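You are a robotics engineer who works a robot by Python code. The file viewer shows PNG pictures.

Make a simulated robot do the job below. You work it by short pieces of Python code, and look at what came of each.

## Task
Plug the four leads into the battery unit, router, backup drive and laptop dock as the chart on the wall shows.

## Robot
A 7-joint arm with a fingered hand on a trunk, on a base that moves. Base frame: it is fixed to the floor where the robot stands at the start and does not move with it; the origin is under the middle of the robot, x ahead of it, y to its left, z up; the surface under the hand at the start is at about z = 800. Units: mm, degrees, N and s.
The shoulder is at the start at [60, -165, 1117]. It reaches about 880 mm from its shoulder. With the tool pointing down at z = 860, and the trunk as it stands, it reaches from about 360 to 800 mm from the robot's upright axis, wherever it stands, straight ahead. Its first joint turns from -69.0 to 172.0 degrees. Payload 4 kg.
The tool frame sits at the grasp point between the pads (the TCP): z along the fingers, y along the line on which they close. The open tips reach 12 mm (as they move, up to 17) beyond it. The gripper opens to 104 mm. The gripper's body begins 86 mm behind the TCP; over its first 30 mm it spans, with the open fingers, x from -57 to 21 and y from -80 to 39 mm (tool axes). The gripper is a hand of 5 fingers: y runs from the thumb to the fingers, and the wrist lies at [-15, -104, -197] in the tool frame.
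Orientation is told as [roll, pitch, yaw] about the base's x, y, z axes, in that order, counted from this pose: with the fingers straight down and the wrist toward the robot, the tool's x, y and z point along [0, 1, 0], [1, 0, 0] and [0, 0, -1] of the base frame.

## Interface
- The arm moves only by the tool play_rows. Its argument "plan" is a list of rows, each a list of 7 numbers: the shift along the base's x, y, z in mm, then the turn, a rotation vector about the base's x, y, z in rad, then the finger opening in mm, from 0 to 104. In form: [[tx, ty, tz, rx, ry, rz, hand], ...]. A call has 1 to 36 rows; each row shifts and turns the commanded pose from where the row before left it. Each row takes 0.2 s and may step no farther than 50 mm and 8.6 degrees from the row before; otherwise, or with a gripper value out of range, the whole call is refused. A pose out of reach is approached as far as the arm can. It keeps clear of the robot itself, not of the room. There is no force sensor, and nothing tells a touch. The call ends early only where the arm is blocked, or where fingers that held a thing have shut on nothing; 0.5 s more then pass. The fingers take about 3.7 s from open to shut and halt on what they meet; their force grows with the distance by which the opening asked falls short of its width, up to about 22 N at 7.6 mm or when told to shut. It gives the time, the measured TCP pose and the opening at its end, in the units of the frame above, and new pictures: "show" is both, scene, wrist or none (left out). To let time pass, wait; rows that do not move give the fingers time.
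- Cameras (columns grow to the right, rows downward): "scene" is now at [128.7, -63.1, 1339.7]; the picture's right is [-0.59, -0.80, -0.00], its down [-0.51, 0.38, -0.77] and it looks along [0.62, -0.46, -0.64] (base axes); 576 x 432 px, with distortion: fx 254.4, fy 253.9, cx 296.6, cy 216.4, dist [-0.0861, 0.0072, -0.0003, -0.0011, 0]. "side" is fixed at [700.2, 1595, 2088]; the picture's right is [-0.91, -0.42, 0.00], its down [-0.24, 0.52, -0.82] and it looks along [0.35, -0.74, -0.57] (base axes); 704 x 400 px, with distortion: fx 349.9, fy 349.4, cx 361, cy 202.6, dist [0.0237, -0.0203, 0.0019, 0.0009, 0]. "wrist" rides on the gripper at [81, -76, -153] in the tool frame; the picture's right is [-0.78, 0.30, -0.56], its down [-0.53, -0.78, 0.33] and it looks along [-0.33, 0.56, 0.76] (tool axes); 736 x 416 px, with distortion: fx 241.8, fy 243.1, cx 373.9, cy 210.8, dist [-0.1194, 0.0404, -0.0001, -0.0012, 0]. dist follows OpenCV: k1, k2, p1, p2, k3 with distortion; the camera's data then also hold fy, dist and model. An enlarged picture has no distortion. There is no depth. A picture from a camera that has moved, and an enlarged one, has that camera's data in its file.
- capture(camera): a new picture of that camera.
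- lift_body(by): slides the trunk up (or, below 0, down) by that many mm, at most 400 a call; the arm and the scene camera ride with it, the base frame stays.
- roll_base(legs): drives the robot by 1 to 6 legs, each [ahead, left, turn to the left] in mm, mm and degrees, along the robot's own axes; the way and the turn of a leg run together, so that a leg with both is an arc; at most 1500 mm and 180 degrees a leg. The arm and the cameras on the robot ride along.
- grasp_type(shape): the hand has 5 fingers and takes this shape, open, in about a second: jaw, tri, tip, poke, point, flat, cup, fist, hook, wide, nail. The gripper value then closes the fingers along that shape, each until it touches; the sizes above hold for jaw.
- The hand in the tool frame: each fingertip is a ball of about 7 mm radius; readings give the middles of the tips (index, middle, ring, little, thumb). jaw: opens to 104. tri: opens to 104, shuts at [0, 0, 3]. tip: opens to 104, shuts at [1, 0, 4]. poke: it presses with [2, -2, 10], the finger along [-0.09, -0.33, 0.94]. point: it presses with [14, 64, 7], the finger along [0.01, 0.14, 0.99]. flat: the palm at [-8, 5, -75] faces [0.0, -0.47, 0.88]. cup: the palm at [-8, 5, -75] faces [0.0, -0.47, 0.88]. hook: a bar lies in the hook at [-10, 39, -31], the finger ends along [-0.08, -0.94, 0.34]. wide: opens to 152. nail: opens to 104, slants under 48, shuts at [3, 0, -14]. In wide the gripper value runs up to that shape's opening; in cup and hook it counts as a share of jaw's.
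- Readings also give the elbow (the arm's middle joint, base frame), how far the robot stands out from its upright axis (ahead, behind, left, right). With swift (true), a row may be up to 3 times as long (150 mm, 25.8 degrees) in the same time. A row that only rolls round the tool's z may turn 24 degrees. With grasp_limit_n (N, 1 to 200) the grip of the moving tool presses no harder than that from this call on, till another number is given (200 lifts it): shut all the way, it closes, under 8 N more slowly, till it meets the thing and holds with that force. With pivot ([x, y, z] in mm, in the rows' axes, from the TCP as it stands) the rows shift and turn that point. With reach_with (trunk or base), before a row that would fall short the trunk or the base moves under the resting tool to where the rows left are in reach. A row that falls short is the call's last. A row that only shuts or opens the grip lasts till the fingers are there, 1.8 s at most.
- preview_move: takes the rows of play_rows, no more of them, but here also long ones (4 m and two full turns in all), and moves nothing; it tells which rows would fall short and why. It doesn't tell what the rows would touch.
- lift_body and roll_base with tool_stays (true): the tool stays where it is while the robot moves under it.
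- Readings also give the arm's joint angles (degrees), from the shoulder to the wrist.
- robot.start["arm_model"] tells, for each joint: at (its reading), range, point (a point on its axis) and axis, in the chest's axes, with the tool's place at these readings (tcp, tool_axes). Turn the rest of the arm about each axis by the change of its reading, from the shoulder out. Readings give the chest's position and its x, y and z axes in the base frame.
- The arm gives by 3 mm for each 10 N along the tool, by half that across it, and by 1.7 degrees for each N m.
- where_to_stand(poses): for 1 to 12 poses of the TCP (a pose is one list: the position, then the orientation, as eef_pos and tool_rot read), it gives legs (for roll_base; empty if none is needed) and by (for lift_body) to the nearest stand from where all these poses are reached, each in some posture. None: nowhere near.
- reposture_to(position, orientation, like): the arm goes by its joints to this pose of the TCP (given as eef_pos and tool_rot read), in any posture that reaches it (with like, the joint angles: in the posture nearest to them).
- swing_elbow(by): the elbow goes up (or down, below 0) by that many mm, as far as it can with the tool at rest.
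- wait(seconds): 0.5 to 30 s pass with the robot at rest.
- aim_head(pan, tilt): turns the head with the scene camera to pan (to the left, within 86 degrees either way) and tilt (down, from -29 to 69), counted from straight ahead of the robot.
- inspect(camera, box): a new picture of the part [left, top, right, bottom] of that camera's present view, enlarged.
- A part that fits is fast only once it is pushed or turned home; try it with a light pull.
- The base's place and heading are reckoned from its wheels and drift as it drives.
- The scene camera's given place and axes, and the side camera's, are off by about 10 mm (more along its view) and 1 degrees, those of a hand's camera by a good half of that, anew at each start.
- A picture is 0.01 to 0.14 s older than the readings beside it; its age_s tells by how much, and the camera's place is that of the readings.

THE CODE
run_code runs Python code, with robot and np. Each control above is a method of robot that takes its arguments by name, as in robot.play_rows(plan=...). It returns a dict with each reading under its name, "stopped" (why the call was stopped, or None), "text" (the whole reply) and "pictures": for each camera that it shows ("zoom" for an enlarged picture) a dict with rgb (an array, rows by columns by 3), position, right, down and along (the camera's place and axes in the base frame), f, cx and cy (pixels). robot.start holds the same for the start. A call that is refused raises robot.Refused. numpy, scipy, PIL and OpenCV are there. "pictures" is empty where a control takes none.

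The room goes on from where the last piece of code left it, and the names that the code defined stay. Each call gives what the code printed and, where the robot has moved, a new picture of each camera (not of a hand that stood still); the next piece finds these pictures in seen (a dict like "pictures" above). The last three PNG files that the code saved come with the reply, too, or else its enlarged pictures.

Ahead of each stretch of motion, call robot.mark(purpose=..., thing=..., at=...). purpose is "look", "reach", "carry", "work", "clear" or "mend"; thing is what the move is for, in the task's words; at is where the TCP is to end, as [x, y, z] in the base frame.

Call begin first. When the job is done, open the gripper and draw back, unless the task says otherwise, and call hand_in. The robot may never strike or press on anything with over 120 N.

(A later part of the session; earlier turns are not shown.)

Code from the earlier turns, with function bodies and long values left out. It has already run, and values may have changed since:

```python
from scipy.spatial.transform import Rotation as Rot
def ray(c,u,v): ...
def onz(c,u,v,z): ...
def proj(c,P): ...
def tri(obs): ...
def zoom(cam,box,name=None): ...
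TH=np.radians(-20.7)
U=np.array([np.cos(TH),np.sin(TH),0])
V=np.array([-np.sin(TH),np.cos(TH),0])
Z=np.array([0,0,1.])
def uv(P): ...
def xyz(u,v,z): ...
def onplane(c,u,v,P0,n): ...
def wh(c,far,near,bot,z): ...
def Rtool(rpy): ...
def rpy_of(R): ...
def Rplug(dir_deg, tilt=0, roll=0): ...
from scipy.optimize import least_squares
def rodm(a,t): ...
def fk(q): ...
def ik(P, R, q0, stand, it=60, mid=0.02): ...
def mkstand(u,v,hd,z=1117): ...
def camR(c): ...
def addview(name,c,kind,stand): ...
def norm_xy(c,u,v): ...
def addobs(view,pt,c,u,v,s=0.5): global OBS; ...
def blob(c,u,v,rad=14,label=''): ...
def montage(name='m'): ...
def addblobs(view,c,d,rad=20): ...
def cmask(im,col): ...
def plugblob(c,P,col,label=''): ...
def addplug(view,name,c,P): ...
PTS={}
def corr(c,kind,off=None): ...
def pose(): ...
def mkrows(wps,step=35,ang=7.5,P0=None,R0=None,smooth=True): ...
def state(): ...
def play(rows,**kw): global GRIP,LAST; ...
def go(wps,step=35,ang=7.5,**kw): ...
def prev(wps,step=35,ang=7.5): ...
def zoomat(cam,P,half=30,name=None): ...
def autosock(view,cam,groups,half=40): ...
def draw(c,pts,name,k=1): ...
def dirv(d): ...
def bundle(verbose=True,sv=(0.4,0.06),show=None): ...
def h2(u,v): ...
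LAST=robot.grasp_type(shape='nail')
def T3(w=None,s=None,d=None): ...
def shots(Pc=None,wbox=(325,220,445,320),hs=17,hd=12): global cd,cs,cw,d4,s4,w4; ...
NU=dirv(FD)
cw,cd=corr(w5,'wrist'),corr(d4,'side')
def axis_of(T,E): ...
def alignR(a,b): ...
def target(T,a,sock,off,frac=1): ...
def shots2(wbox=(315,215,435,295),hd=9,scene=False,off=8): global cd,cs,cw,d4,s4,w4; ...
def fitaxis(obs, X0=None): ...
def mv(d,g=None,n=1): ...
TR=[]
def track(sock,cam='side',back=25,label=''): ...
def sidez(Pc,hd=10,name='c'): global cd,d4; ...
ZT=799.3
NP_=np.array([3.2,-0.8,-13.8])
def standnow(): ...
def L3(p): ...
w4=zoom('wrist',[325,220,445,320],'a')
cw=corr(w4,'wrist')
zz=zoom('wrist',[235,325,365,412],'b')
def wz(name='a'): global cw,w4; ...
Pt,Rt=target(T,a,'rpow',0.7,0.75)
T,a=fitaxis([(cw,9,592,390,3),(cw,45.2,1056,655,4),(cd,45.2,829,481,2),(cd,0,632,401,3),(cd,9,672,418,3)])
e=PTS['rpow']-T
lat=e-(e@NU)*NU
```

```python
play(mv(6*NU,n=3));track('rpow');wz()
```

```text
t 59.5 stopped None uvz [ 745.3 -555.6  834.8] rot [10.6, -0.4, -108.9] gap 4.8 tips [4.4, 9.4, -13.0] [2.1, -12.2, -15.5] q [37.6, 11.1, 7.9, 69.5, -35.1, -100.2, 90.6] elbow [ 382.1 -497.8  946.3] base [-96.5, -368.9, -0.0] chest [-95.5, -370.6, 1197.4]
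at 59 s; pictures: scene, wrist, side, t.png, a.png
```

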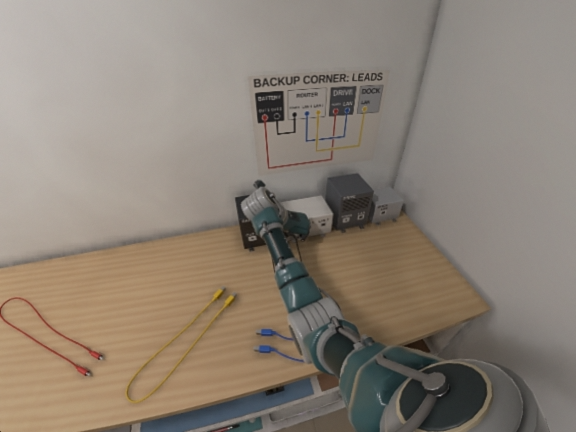

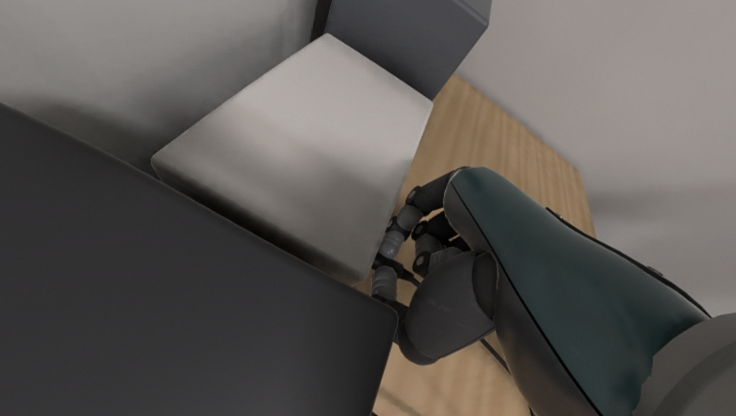

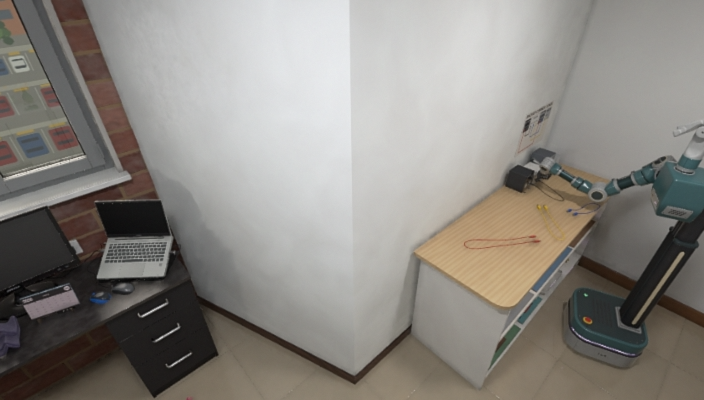

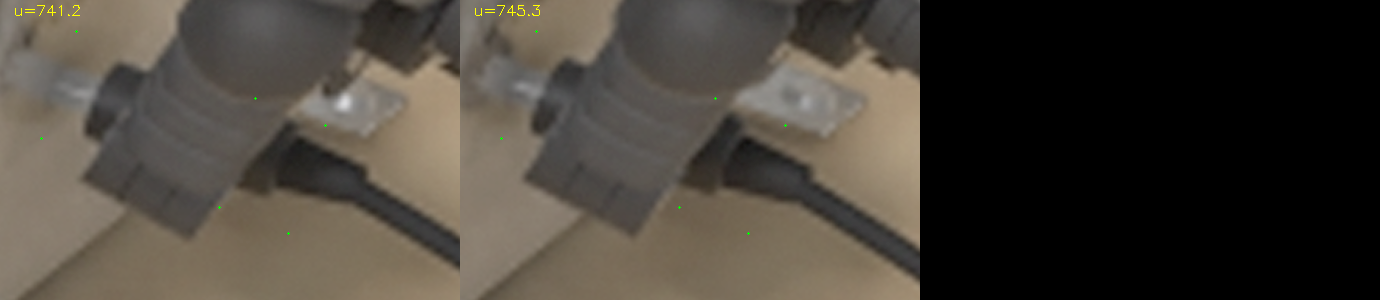

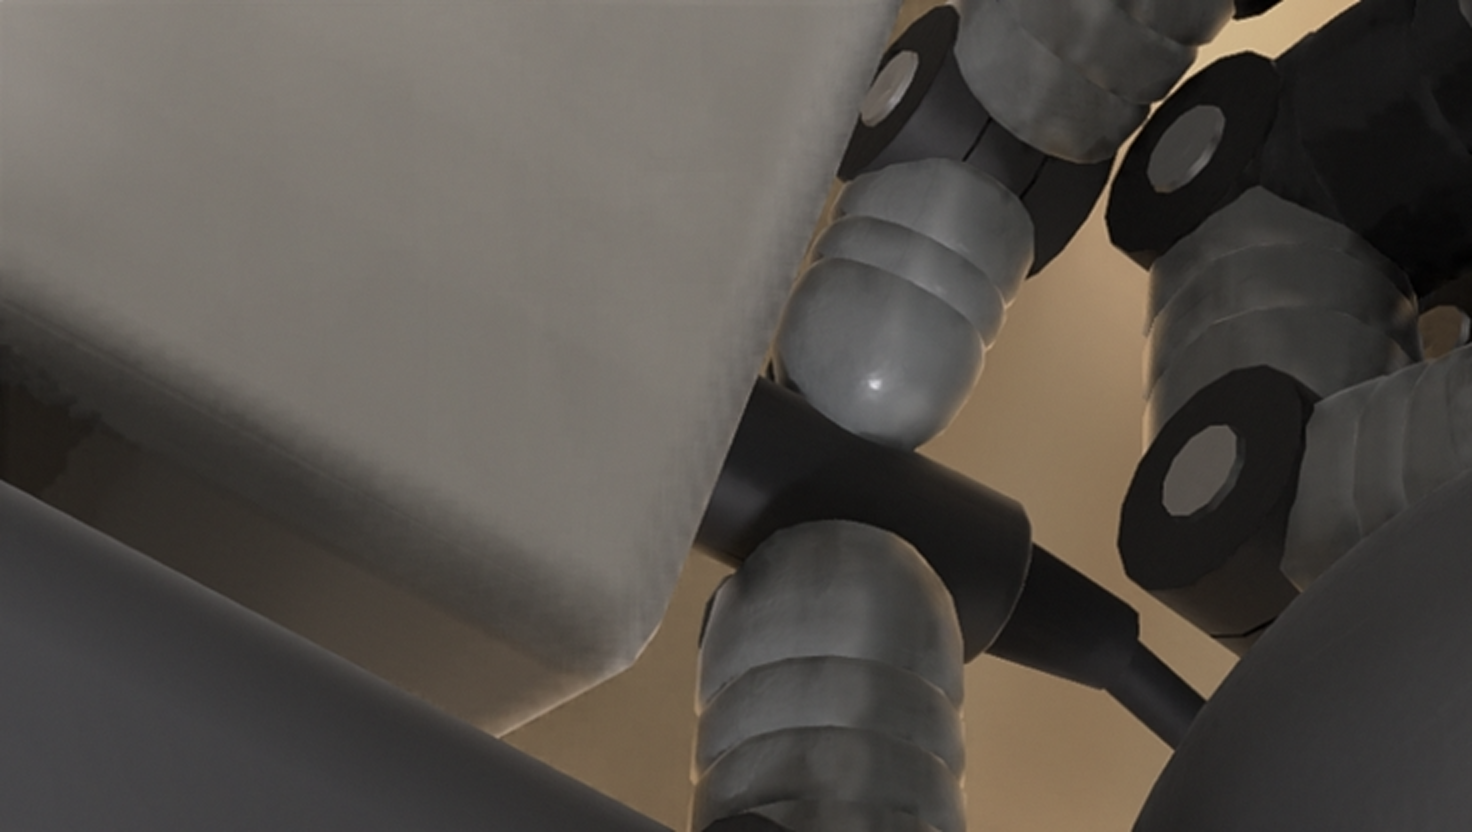

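```python
play(mv(7*NU,n=3));track('rpow')
play(mv(3*NU,n=2));track('rpow');wz()
```

```text
t 60.5 stopped None uvz [ 753.4 -556.2  835.5] rot [10.6, -0.4, -108.9] gap 4.8 tips [4.4, 9.4, -13.0] [2.1, -12.2, -15.5] q [39.0, 11.3, 7.9, 67.1, -35.2, -99.3, 91.0] elbow [ 388.5 -494.4  951.1] base [-96.4, -368.9, -0.0] chest [-95.1, -370.7, 1197.4]
t 61.6 stopped None uvz [ 754.4 -555.1  835.2] rot [10.6, -0.4, -108.9] gap 4.3 tips [3.1, 9.0, -13.1] [4.1, -11.5, -14.5] q [39.5, 11.3, 7.8, 66.3, -35.2, -98.9, 91.2] elbow [ 389.8 -495.4  952.5] base [-96.5, -368.9, -0.0] chest [-95.4, -370.5, 1197.4]
at 62 s; pictures: scene, wrist, side, t.png, a.png
```

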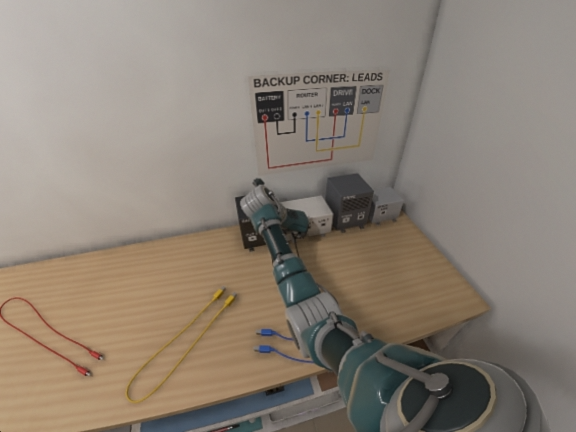

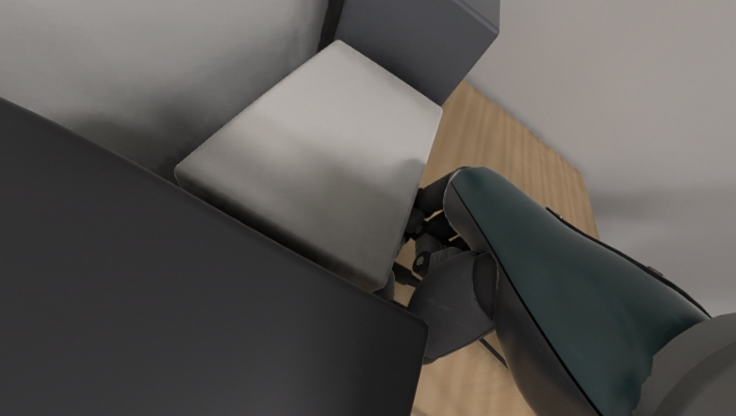

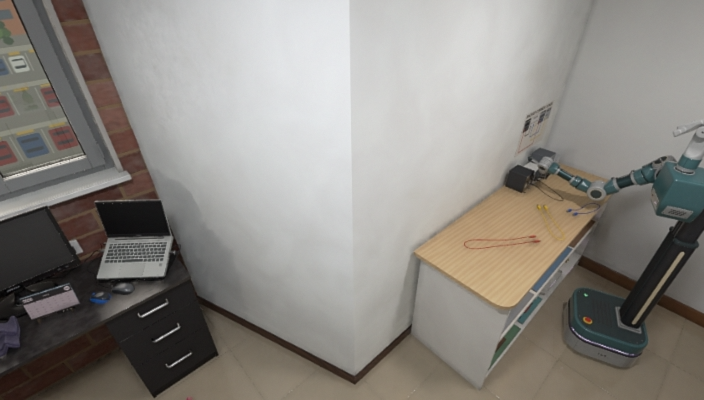

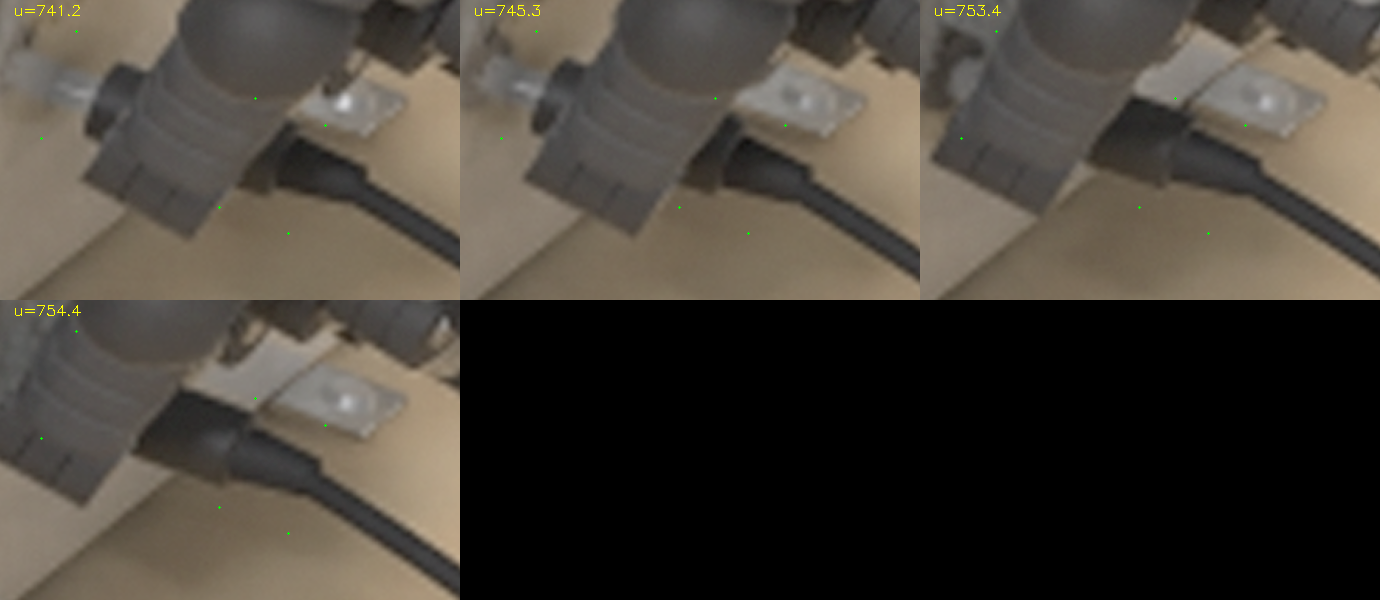

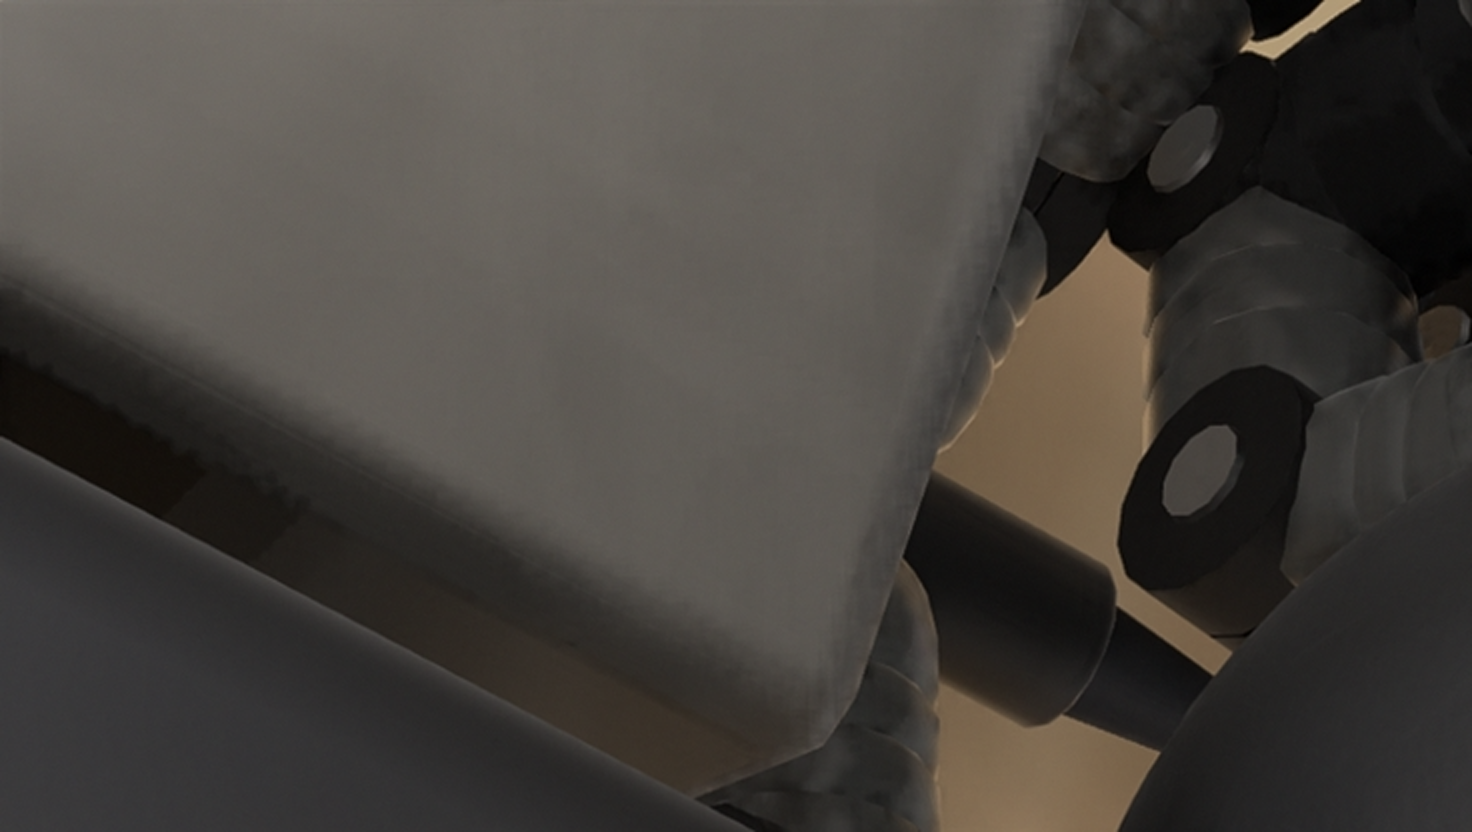

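```python
def depth(c,u,v,sock):
    d=ray(c,u,v);A=np.array([d,NU]).T;s=np.linalg.lstsq(A,PTS[sock]-c['position'],rcond=None)[0];return round(s[1],1),round(np.linalg.norm(A@s-(PTS[sock]-c['position'])),1)
print('rpow body rear',depth(cw,*h2(1074,656),'rpow'))
print('out2 body rear',depth(corr(zz,'wrist'),456,283,'out2'),'boot',depth(corr(zz,'wrist'),536,316,'out2'))
sidez(PTS['rpow']-20*U+30*V,9)
```

```text
rpow body rear (np.float64(25.9), np.float64(0.1))
out2 body rear (np.float64(24.6), np.float64(0.5)) boot (np.float64(34.9), np.float64(0.4))
at 62 s; pictures: c.png
```

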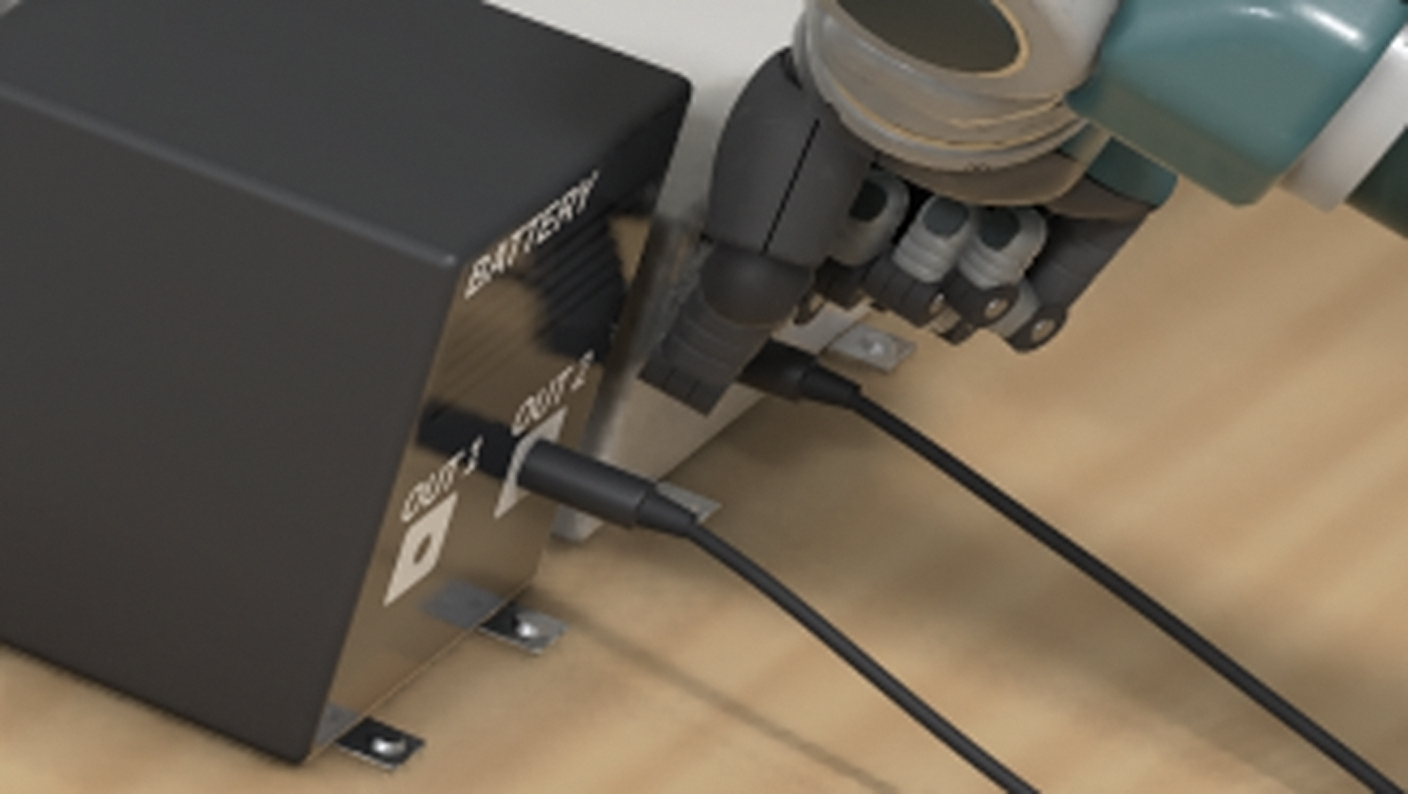

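```python
print(depth(cd,*h2(858,399),'rpow'),depth(cd,*h2(694,526),'out2'))
play(mv(-2.5*NU,0)+mv(0*NU,18)+mv(-11*NU,18,n=2)+mv(0*NU,0,n=2),grasp_limit_n=200);track('rpow',label='regrip')
play(mv(7*NU,n=3));track('rpow',label='press');wz()
```

```text
(np.float64(37.6), np.float64(0.3)) (np.float64(36.3), np.float64(0.1))
t 65.2 stopped None uvz [ 743.7 -556.2  835.7] rot [10.7, -0.5, -108.8] gap 5.4 tips [3.5, 8.7, -13.5] [3.0, -13.1, -15.0] q [37.2, 10.9, 8.0, 70.6, -35.3, -100.5, 90.3] elbow [ 379.3 -498.1  946.5] base [-96.4, -369.0, -0.0] chest [-93.1, -370.4, 1198.0]
t 66.2 stopped None uvz [ 750.2 -556.1  834.6] rot [10.5, -0.4, -109.0] gap 4.4 tips [3.8, 9.2, -12.9] [0.5, -12.5, -15.2] q [38.4, 11.0, 8.0, 68.5, -35.4, -99.9, 90.7] elbow [ 385.5 -495.1  946.5] base [-96.5, -368.9, -0.0] chest [-93.4, -369.0, 1198.0]
at 66 s; pictures: scene, wrist, side, t.png, a.png
```

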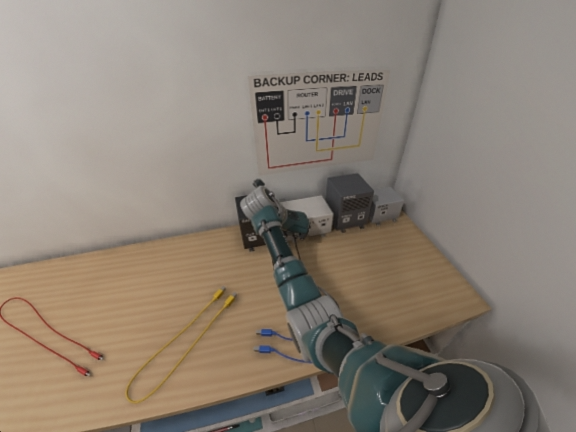

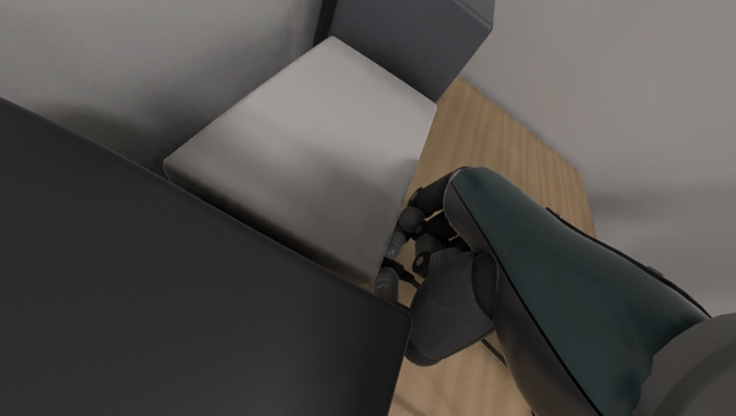

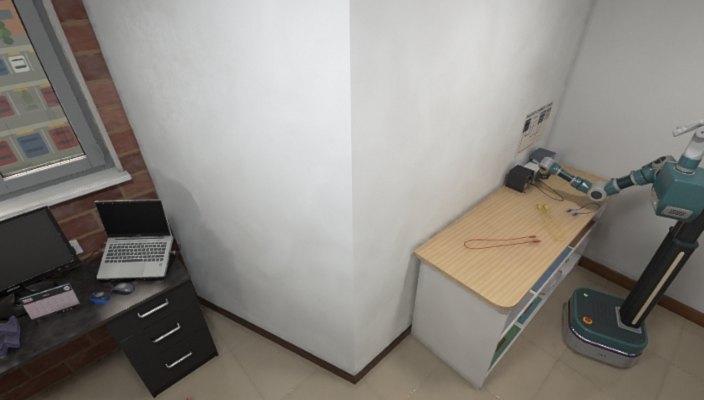

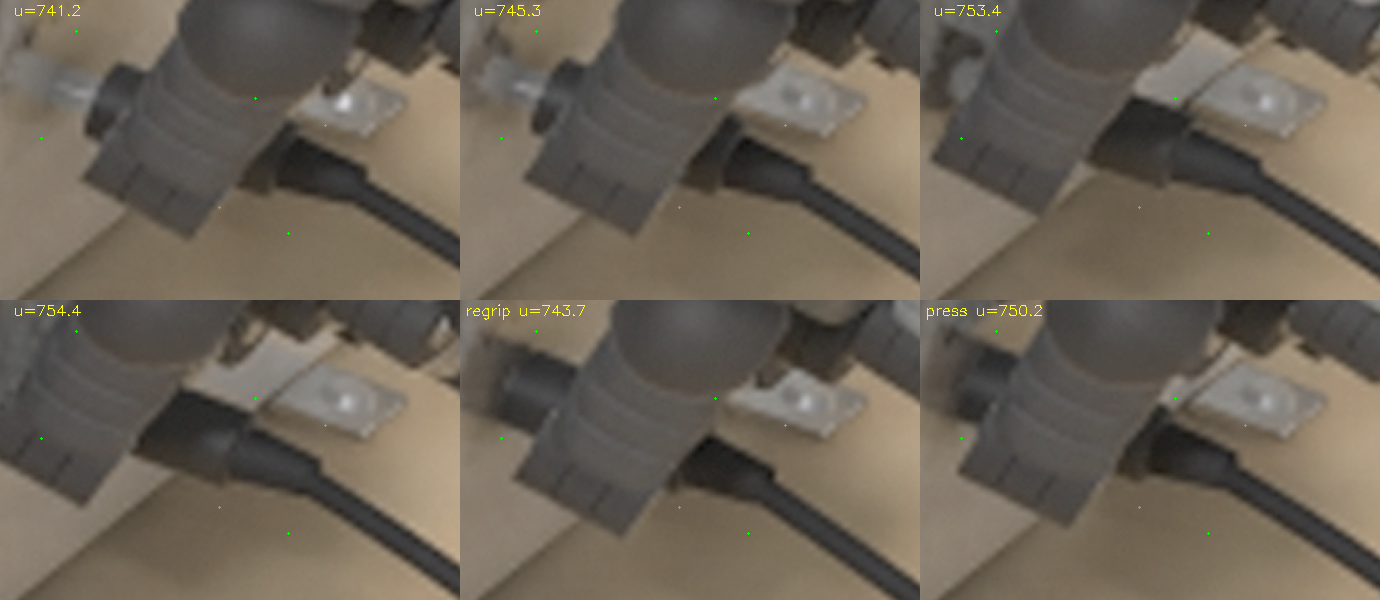

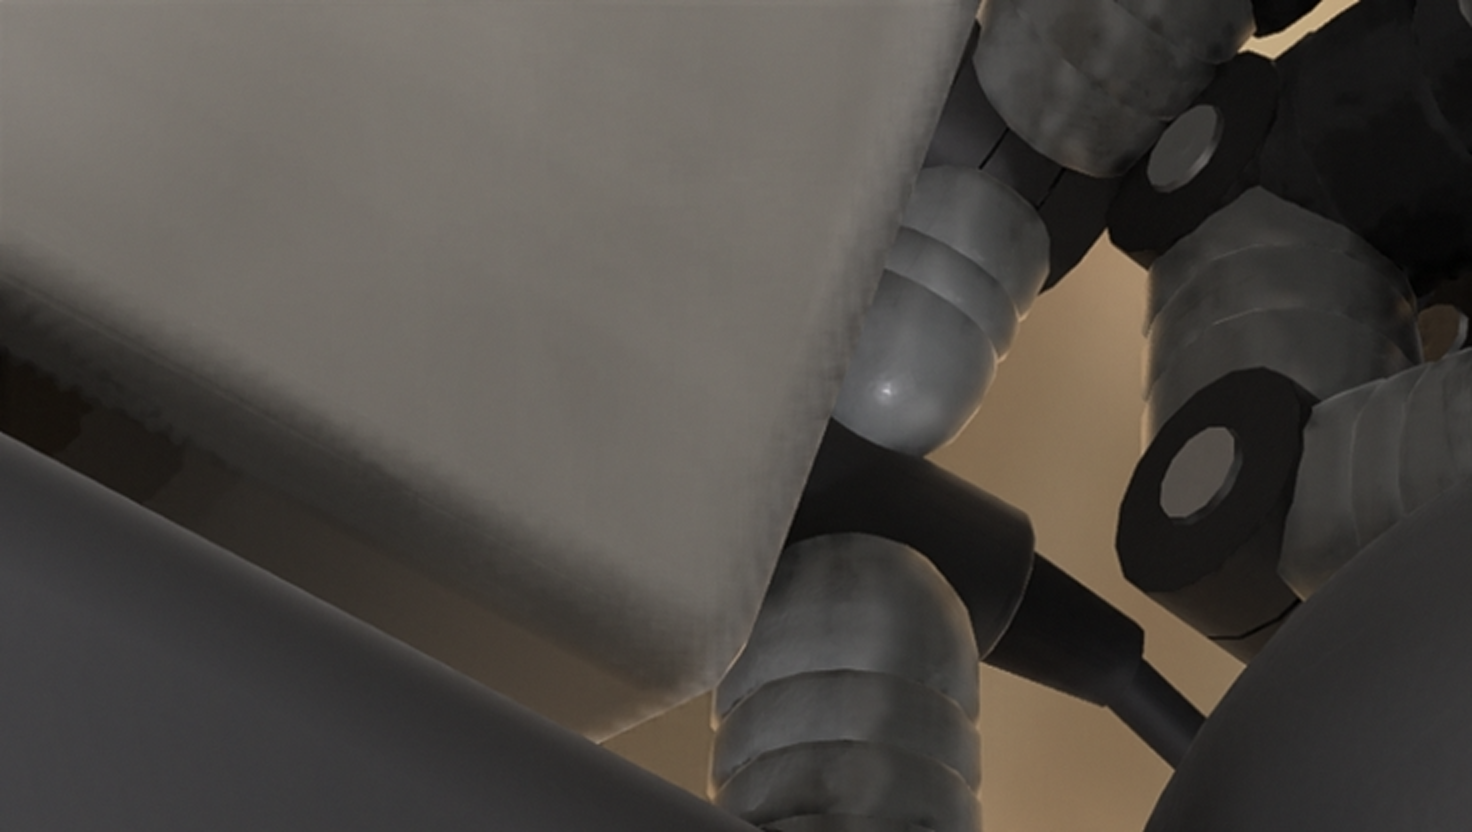

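```python
print(depth(cw,*h2(1126,668),'rpow'))
TR[:]=TR[-1:]
play(mv(-9*NU,n=3));track('rpow',label='pulled')
s4=zoomat('scene',(PTS['y1']+PTS['y2'])/2,13);cs=corr(s4,'scene');draw(s4,[],'b',2)
sidez((PTS['y1']+PTS['y2'])/2,9)
```

```text
(np.float64(34.7), np.float64(0.9))
t 67.2 stopped None uvz [ 744.7 -555.9  835.9] rot [10.7, -0.3, -108.7] gap 3.9 tips [3.5, 7.7, -12.6] [3.9, -12.6, -15.1] q [37.0, 10.8, 8.1, 71.0, -35.4, -100.6, 90.2] elbow [ 380.2 -497.7  942.3] base [-96.1, -369.0, -0.0] chest [-91.4, -370.9, 1197.2]
at 67 s; pictures: scene, wrist, side, t.png, b.png, c.png
```

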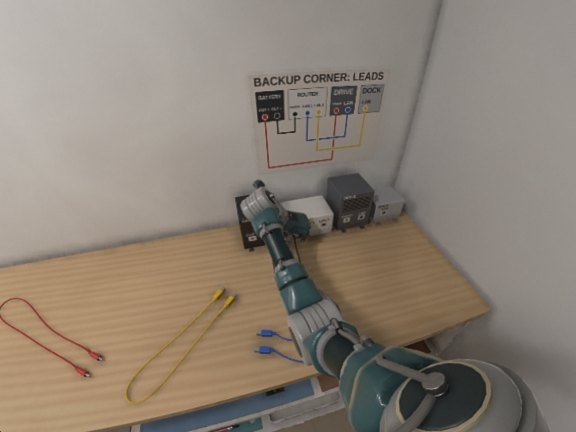

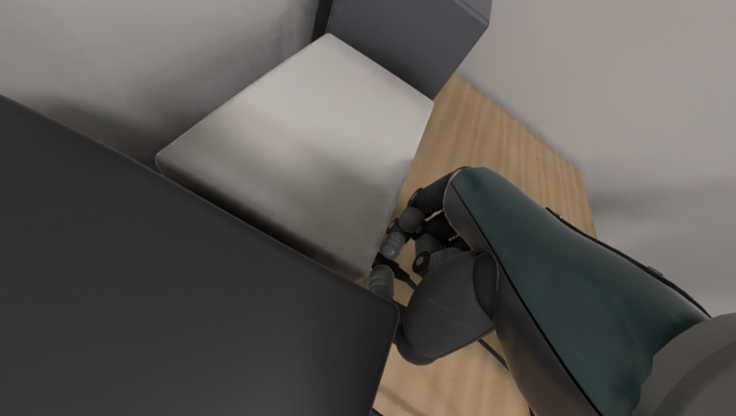

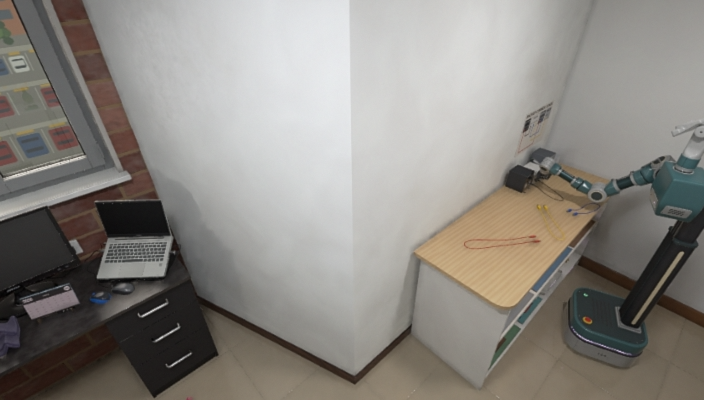

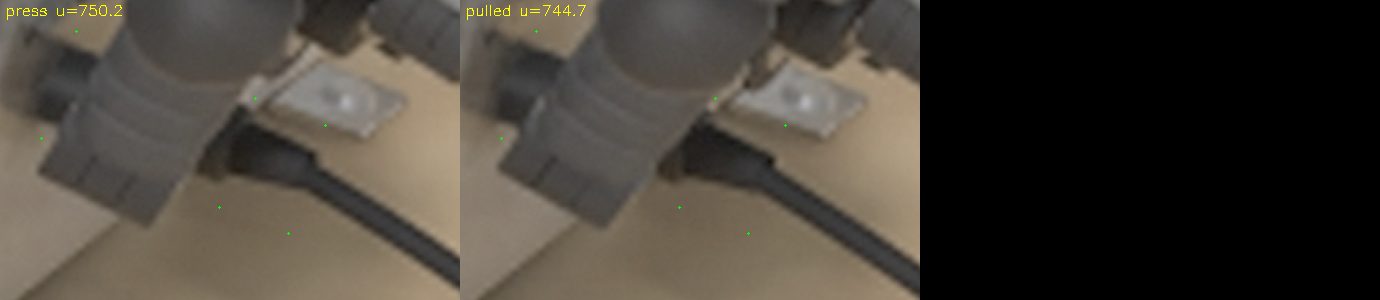

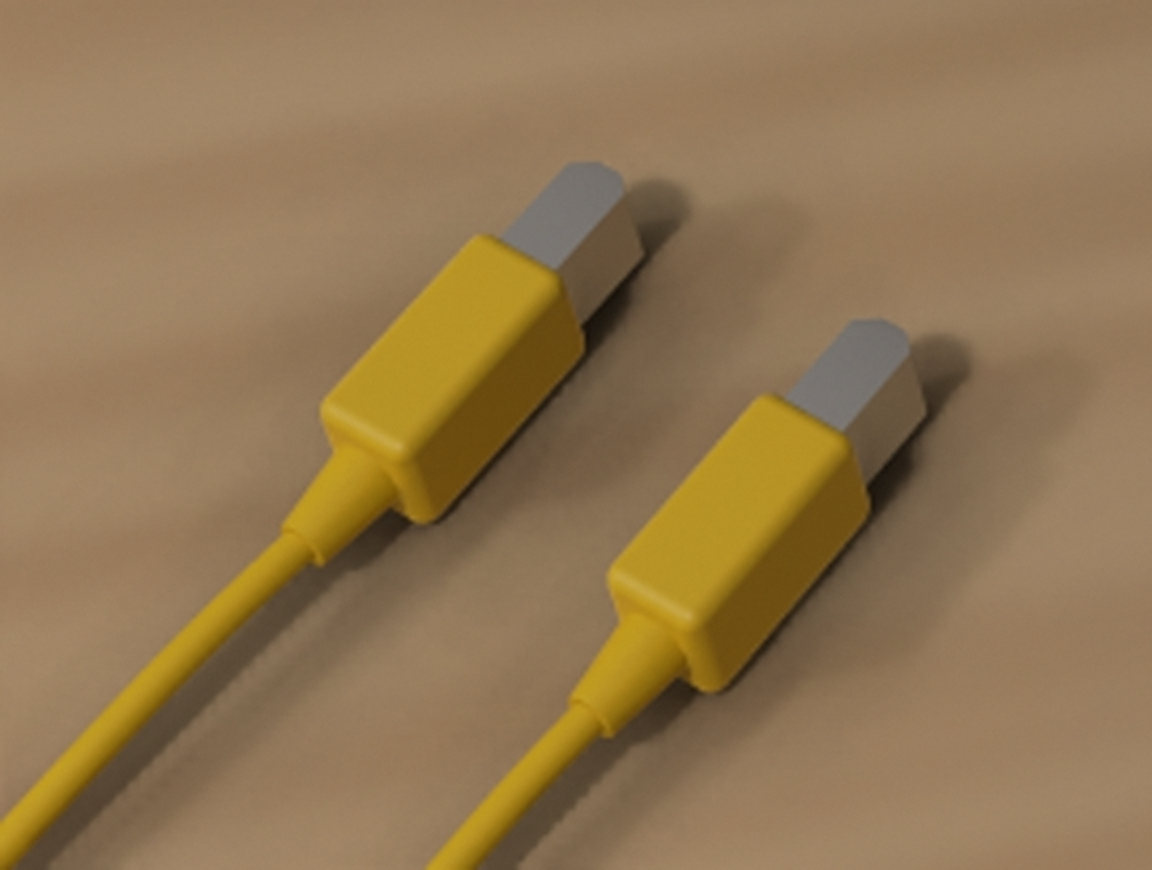

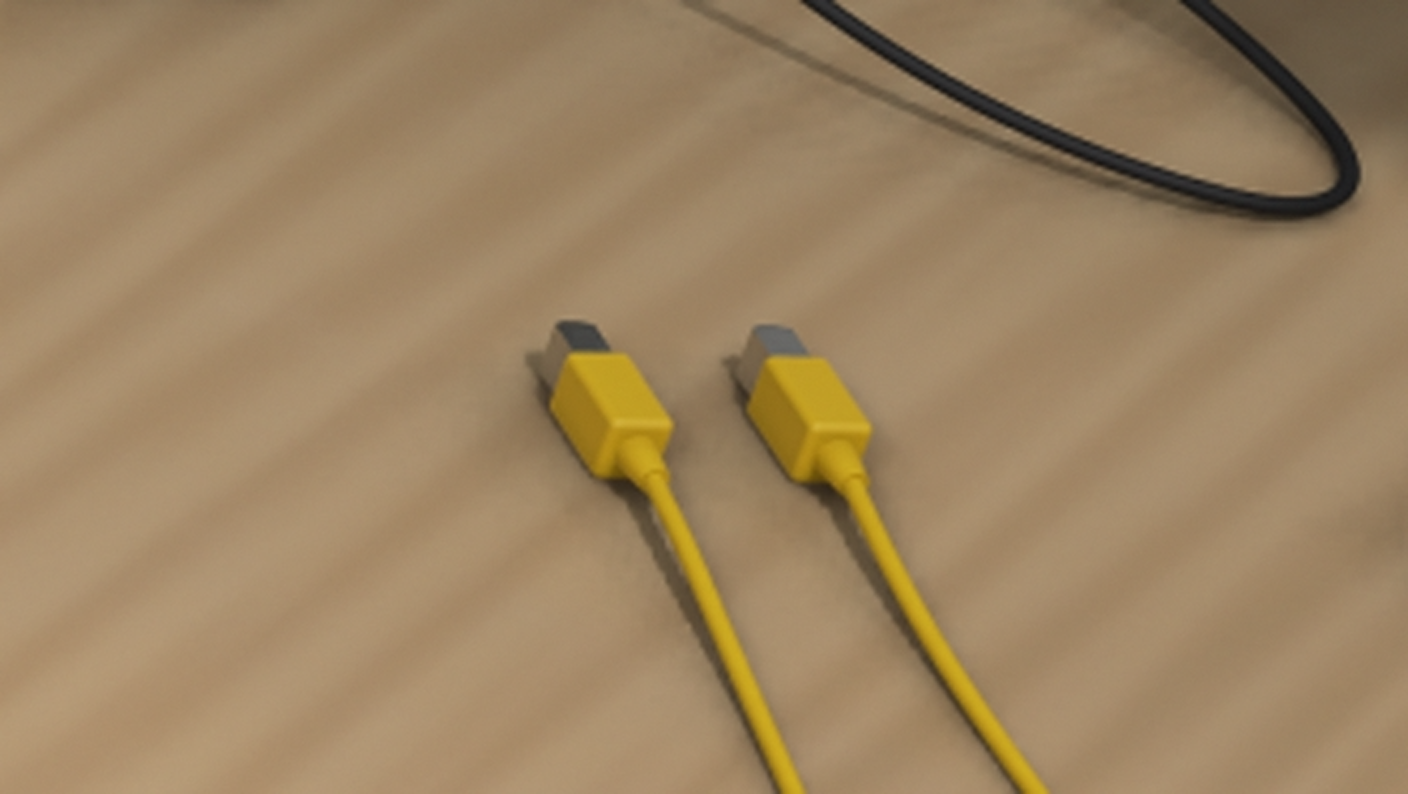

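```python
def plugR(d,p=0,r=0):
    return Rot.from_euler('ZYX',[d+np.degrees(TH),-p,r],degrees=True).as_matrix()
ob=[(cs,(1,1,1),766,393),(cs,(1,-1,1),851,436),(cs,(-1,-1,1),692,629),(cs,(-1,1,1),606,573),(cs,(1,-1,-1),872,510),(cs,(-1,-1,-1),718,697)]
def rs(x):
    R=plugR(x[2]);C=xyz(x[0],x[1],ZT+x[5]/2);o=[proj(c,C+R@(np.array(k)*x[3:6]/2))-h2(u,v) for c,k,u,v in ob]
    for k,u,v in [((1,1),852,321),((-1,1),910,350),((-1,-1),927,409)]:o.append(proj(cs,C+R@[x[3]/2+x[6],k[0]*x[7]/2,k[1]*x[8]/2])-h2(u,v))
    o.append(proj(cs,C+R@[x[3]/2+x[9],0,x[8]/2])-h2(893,325));o.append(proj(cs,C+R@[-x[3]/2-x[10],0,0])-h2(592,719))
    return np.concatenate(o)
s=least_squares(rs,[584,-328,-46,26,12.4,15.8,12,8.4,12,14,10]);print(s.x,s.fun)
Y2=xyz(s.x[0],s.x[1],ZT);dY=s.x[2]
for d,t,l in [(dY,15,0),(dY,22,-16),(dY-10,22,-22),(dY+15,15,0)]:
    Rg=Rplug(d,t);Pg=Y2+l*dirv(dY+90)+8.3*Z-Rg@NP_
    print(d,t,ik(Pg,Rg,LAST['joint angles'],standnow(),it=150))
    print(robot.preview_move(plan=mkrows([(pose()[0]-60*U+50*Z,pose()[1]),(Pg+70*Z,Rg),(Pg,Rg)]))['text'][:400])
```

```text
[ 584.4 -330.4  -45.6   24.9   11.7   13.9   11.8    7.8   11.2   13.4
   10.6] [-0.5 -1.4 -0.   1.1  0.6 -1.4  0.1  1.4 -0.1 -0.1 -0.6  0.1  0.8 -0.3
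  0.3  0.8 -0.2  0.3 -0.5 -0.4  0.1  0.1]
-45.61543961715774 15 (array([  40. ,  -23. ,   24.3,   62.9,  -68.9, -115. ,  144.3]), np.float64(44.08298489822759), np.float64(4.194447401757664), array([ 315.9, -315. ,  965.6]), array([ 627.6, -240.8,  976.4]))
would fall short: row 8, 9, 10, 11 (row 8: the arm would meet the robot's body; short by 12.0 mm and 2.0 degrees; another posture of the arm reaches the last pose; with reach_with the robot looks for a place from which the rows are in reach)
fingertips at the last pose, as now bent (base frame): [[421.0, -519.0, 807.0], [421.0, -493.0, 848.0], [416.0, -476.0, 850.0], [411.0, -463.0, 852.0], [439.0
-45.61543961715774 22 (array([  34.2,  -23. ,   17.4,   67.9,  -69.9, -115. ,  147. ]), np.float64(38.58224746185201), np.float64(3.876153367031197), array([ 292.5, -321.6,  946.2]), array([ 599.9, -232.5,  966.4]))
would fall short: row 8, 9, 10, 11 (row 8: the arm would meet the robot's body; short by 12.0 mm and 2.0 degrees; another posture of the arm reaches the last pose; with reach_with the robot looks for a place from which the rows are in reach)
fingertips at the last pose, as now bent (base frame): [[406.0, -525.0, 807.0], [404.0, -495.0, 845.0], [399.0, -477.0, 845.0], [395.0, -465.0, 845.0], [425.0
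-55.61543961715774 22 (array([  38.4,  -23. ,   26.1,   64.9,  -72.8, -115. ,  154.2]), np.float64(59.36746871062141), np.float64(5.709871787491901), array([ 310.2, -317.7,  959.6]), array([ 624.9, -256.7,  966.8]))
would fall short: row 9, 10, 11, 12 (row 9: the arm would meet the robot's body; short by 28.0 mm and 7.0 degrees; another posture of the arm reaches the last pose; with reach_with the robot looks for a place from which the rows are in reach)
fingertips at the last pose, as now bent (base frame): [[400.0, -526.0, 807.0], [403.0, -496.0, 845.0], [401.0, -478.0, 846.0], [399.0, -465.0, 846.0], [419.
-30.61543961715774 15 (array([  32.6,  -23. ,   12.1,   70.4,  -65.2, -115. ,  131.7]), np.float64(15.07443719156707), np.float64(1.565822386230505), array([ 285.5, -322.5,  941.8]), array([ 586.2, -217.2,  977.9]))
would fall short: row 9, 10, 11 (row 9: the arm would meet the robot's body; short by 33.0 mm and 4.0 degrees; another posture of the arm reaches the last pose; with reach_with the robot looks for a place from which the rows are in reach)
fingertips at the last pose, as now bent (base frame): [[422.0, -521.0, 807.0], [415.0, -496.0, 848.0], [406.0, -480.0, 851.0], [398.0, -470.0, 852.0], [438.0, -
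at 67 s; pictures: scene, wrist, side
```

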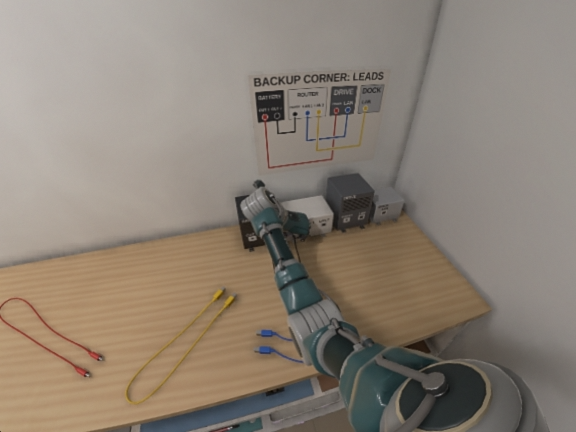

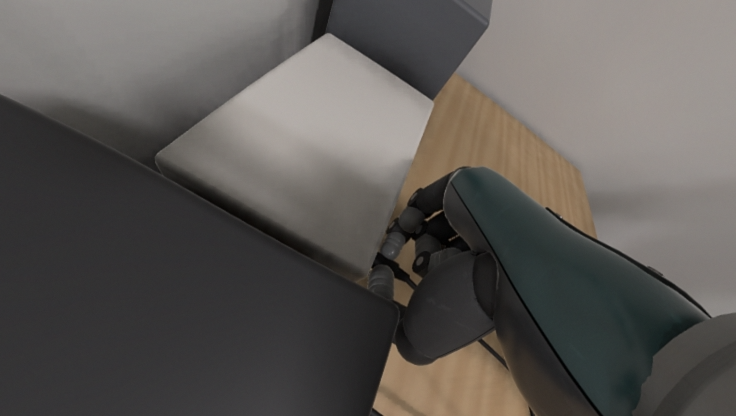

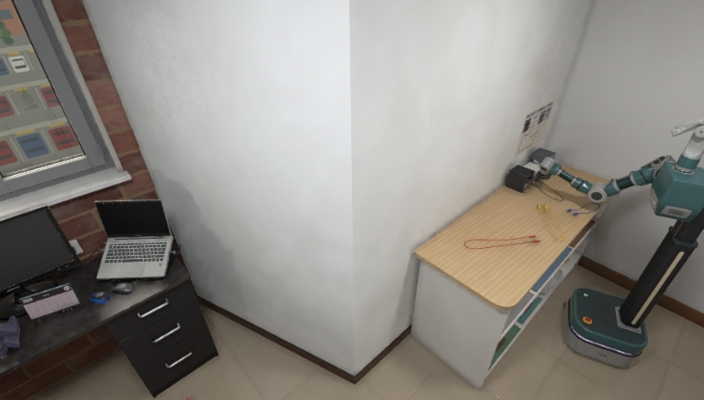

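```python
Y1=Y2+39.5*dirv(dY+90)
for sh in (200,250):
  print('shift',sh)
  for nm,Pp,d,t in [('y1',Y1+15*dirv(dY+90)+8*Z,dY,20),('y2',Y2-20*dirv(dY+90)+8*Z,dY-8,20),('lan2',PTS['lan2']-8*U,0,15)]:
    Rg=Rplug(d,t);Pg=Pp-Rg@NP_-sh*V
    o=ik(Pg,Rg,LAST['joint angles'],standnow(),it=150);print(nm,o[0],'%.1f'%o[1],o[3])
    print(robot.preview_move(plan=mkrows([(pose()[0]-60*U+50*Z,pose()[1]),(Pg+50*Z,Rg),(Pg,Rg)]))['text'].split('\n')[0][:200])
```

```text
shift 200
y1 [  37.2  -17.4   33.4   73.6  -73.8 -107.2  128.5] 0.0 [ 322.5 -349.   945.1]
every row is in reach
y2 [  32.7  -19.8   39.7   86.3  -77.  -107.   124.7] 0.0 [ 296.7 -345.9  931.9]
every row is in reach
lan2 [ 35.7  35.9  27.1  51.  -21.3 -73.6  76.2] 0.0 [ 391.2 -641.4  987.6]
every row is in reach
shift 250
y1 [  35.9  -14.1   36.    77.   -72.8 -104.8  123.2] 0.0 [ 326.2 -368.4  936.2]
every row is in reach
y2 [  32.7  -16.2   43.7   88.   -75.9 -103.9  119.6] 0.0 [ 306.5 -364.9  926.3]
every row is in reach
lan2 [ 39.9  41.7  26.2  39.3 -19.3 -66.4  74.6] 0.0 [ 401.1 -665.5 1017.8]
every row is in reach
at 67 s; pictures: scene, wrist, side
```

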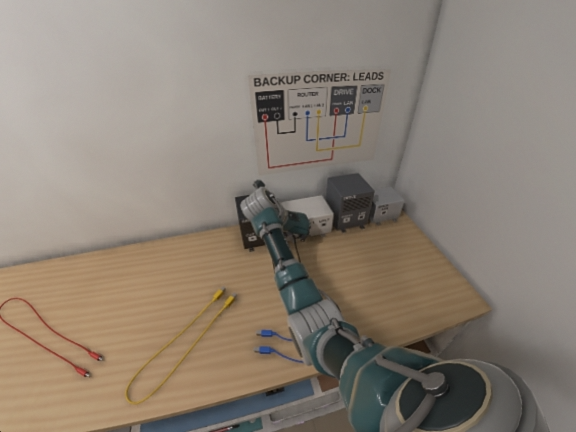

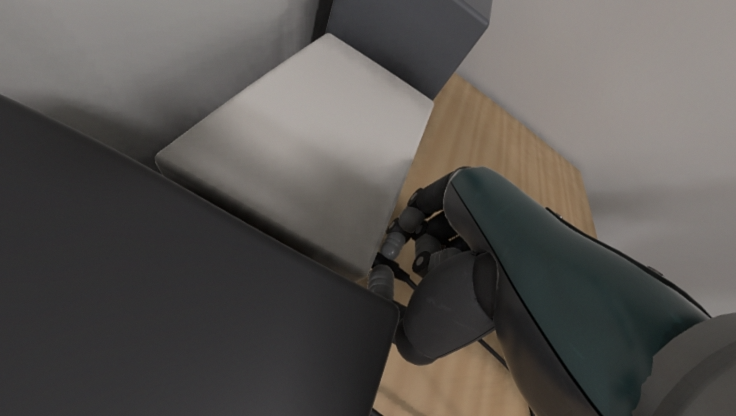

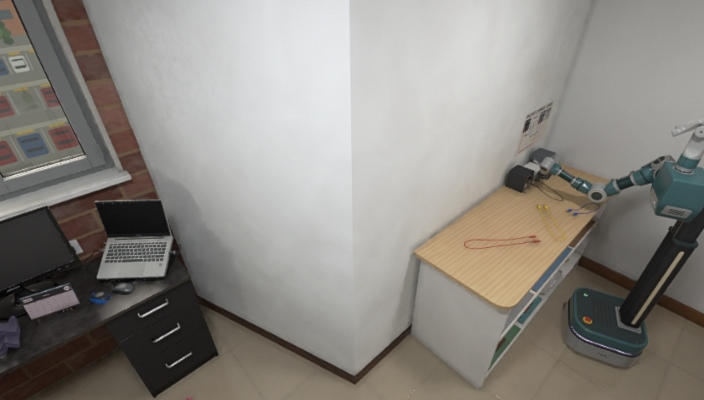

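```python
P,R=pose()
robot.mark(purpose='clear',thing='black plug in router POWER',at=L3(P-45*NU+40*Z))
play(mv(2*NU,22)+mv(0*NU,22))
P,R=pose()
lY=dirv(dY+90);Rg=Rplug(dY,20)
Ph=Y2+17*lY+75*Z-Rg@np.array([0,-37,2.7])
robot.mark(purpose='reach',thing='yellow lead, plug for router LAN 2',at=L3(Ph-60*Z))
go([(P-8*NU+14*Z,R,22,10),(P-45*NU+38*Z,R,30),(Ph-210*V,Rg,60)],30,6)
d=210*V
LAST=robot.roll_base(legs=[[float(d[0]),float(d[1]),0]]);state();print(LAST['fingertips'])
```

```text
t 69.1 stopped None uvz [ 745.7 -554.7  837.4] rot [10.7, -0.3, -108.9] gap 21.9 tips [2.5, 17.7, -14.3] [2.8, -19.4, -15.2] q [37.4, 10.9, 8.1, 70.3, -35.4, -100.4, 90.2] elbow [ 383.5 -495.6  944.1] base [-96.4, -368.9, -0.0] chest [-93.0, -369.4, 1197.8]
t 72.3 stopped None uvz [ 568.7 -554.9  876.9] rot [19.8, -0.3, -156.4] gap 60.0 tips [1.0, 37.3, -5.7] [-0.1, -37.4, -5.7] q [31.4, -16.2, 28.7, 98.5, -77.8, -115.3, 107.3] elbow [ 299.3 -365.5  925.9] base [-96.4, -368.9, -0.0] chest [-94.5, -368.7, 1197.2]
 err [-0.84 -1.18  0.06] [-0.07  0.35 -0.09]
t 74.5 stopped None uvz [ 568.7 -347.   876.9] rot [19.7, -0.4, -156.4] gap 59.6 tips [1.0, 37.3, -5.7] [-0.1, -37.4, -5.7] q [31.5, -16.2, 28.7, 98.4, -77.7, -115.3, 107.3] elbow [ 298.9 -158.7  926.1] base [-21.2, -170.8, -0.2] chest [-19.9, -174.8, 1197.8]
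[[1.0, 37.3, -5.7], [-8.2, -3.5, -48.3], [-25.3, -7.3, -56.1], [-37.3, -8.1, -62.4], [-0.1, -37.4, -5.7]]
at 74 s; pictures: scene, wrist, side
```

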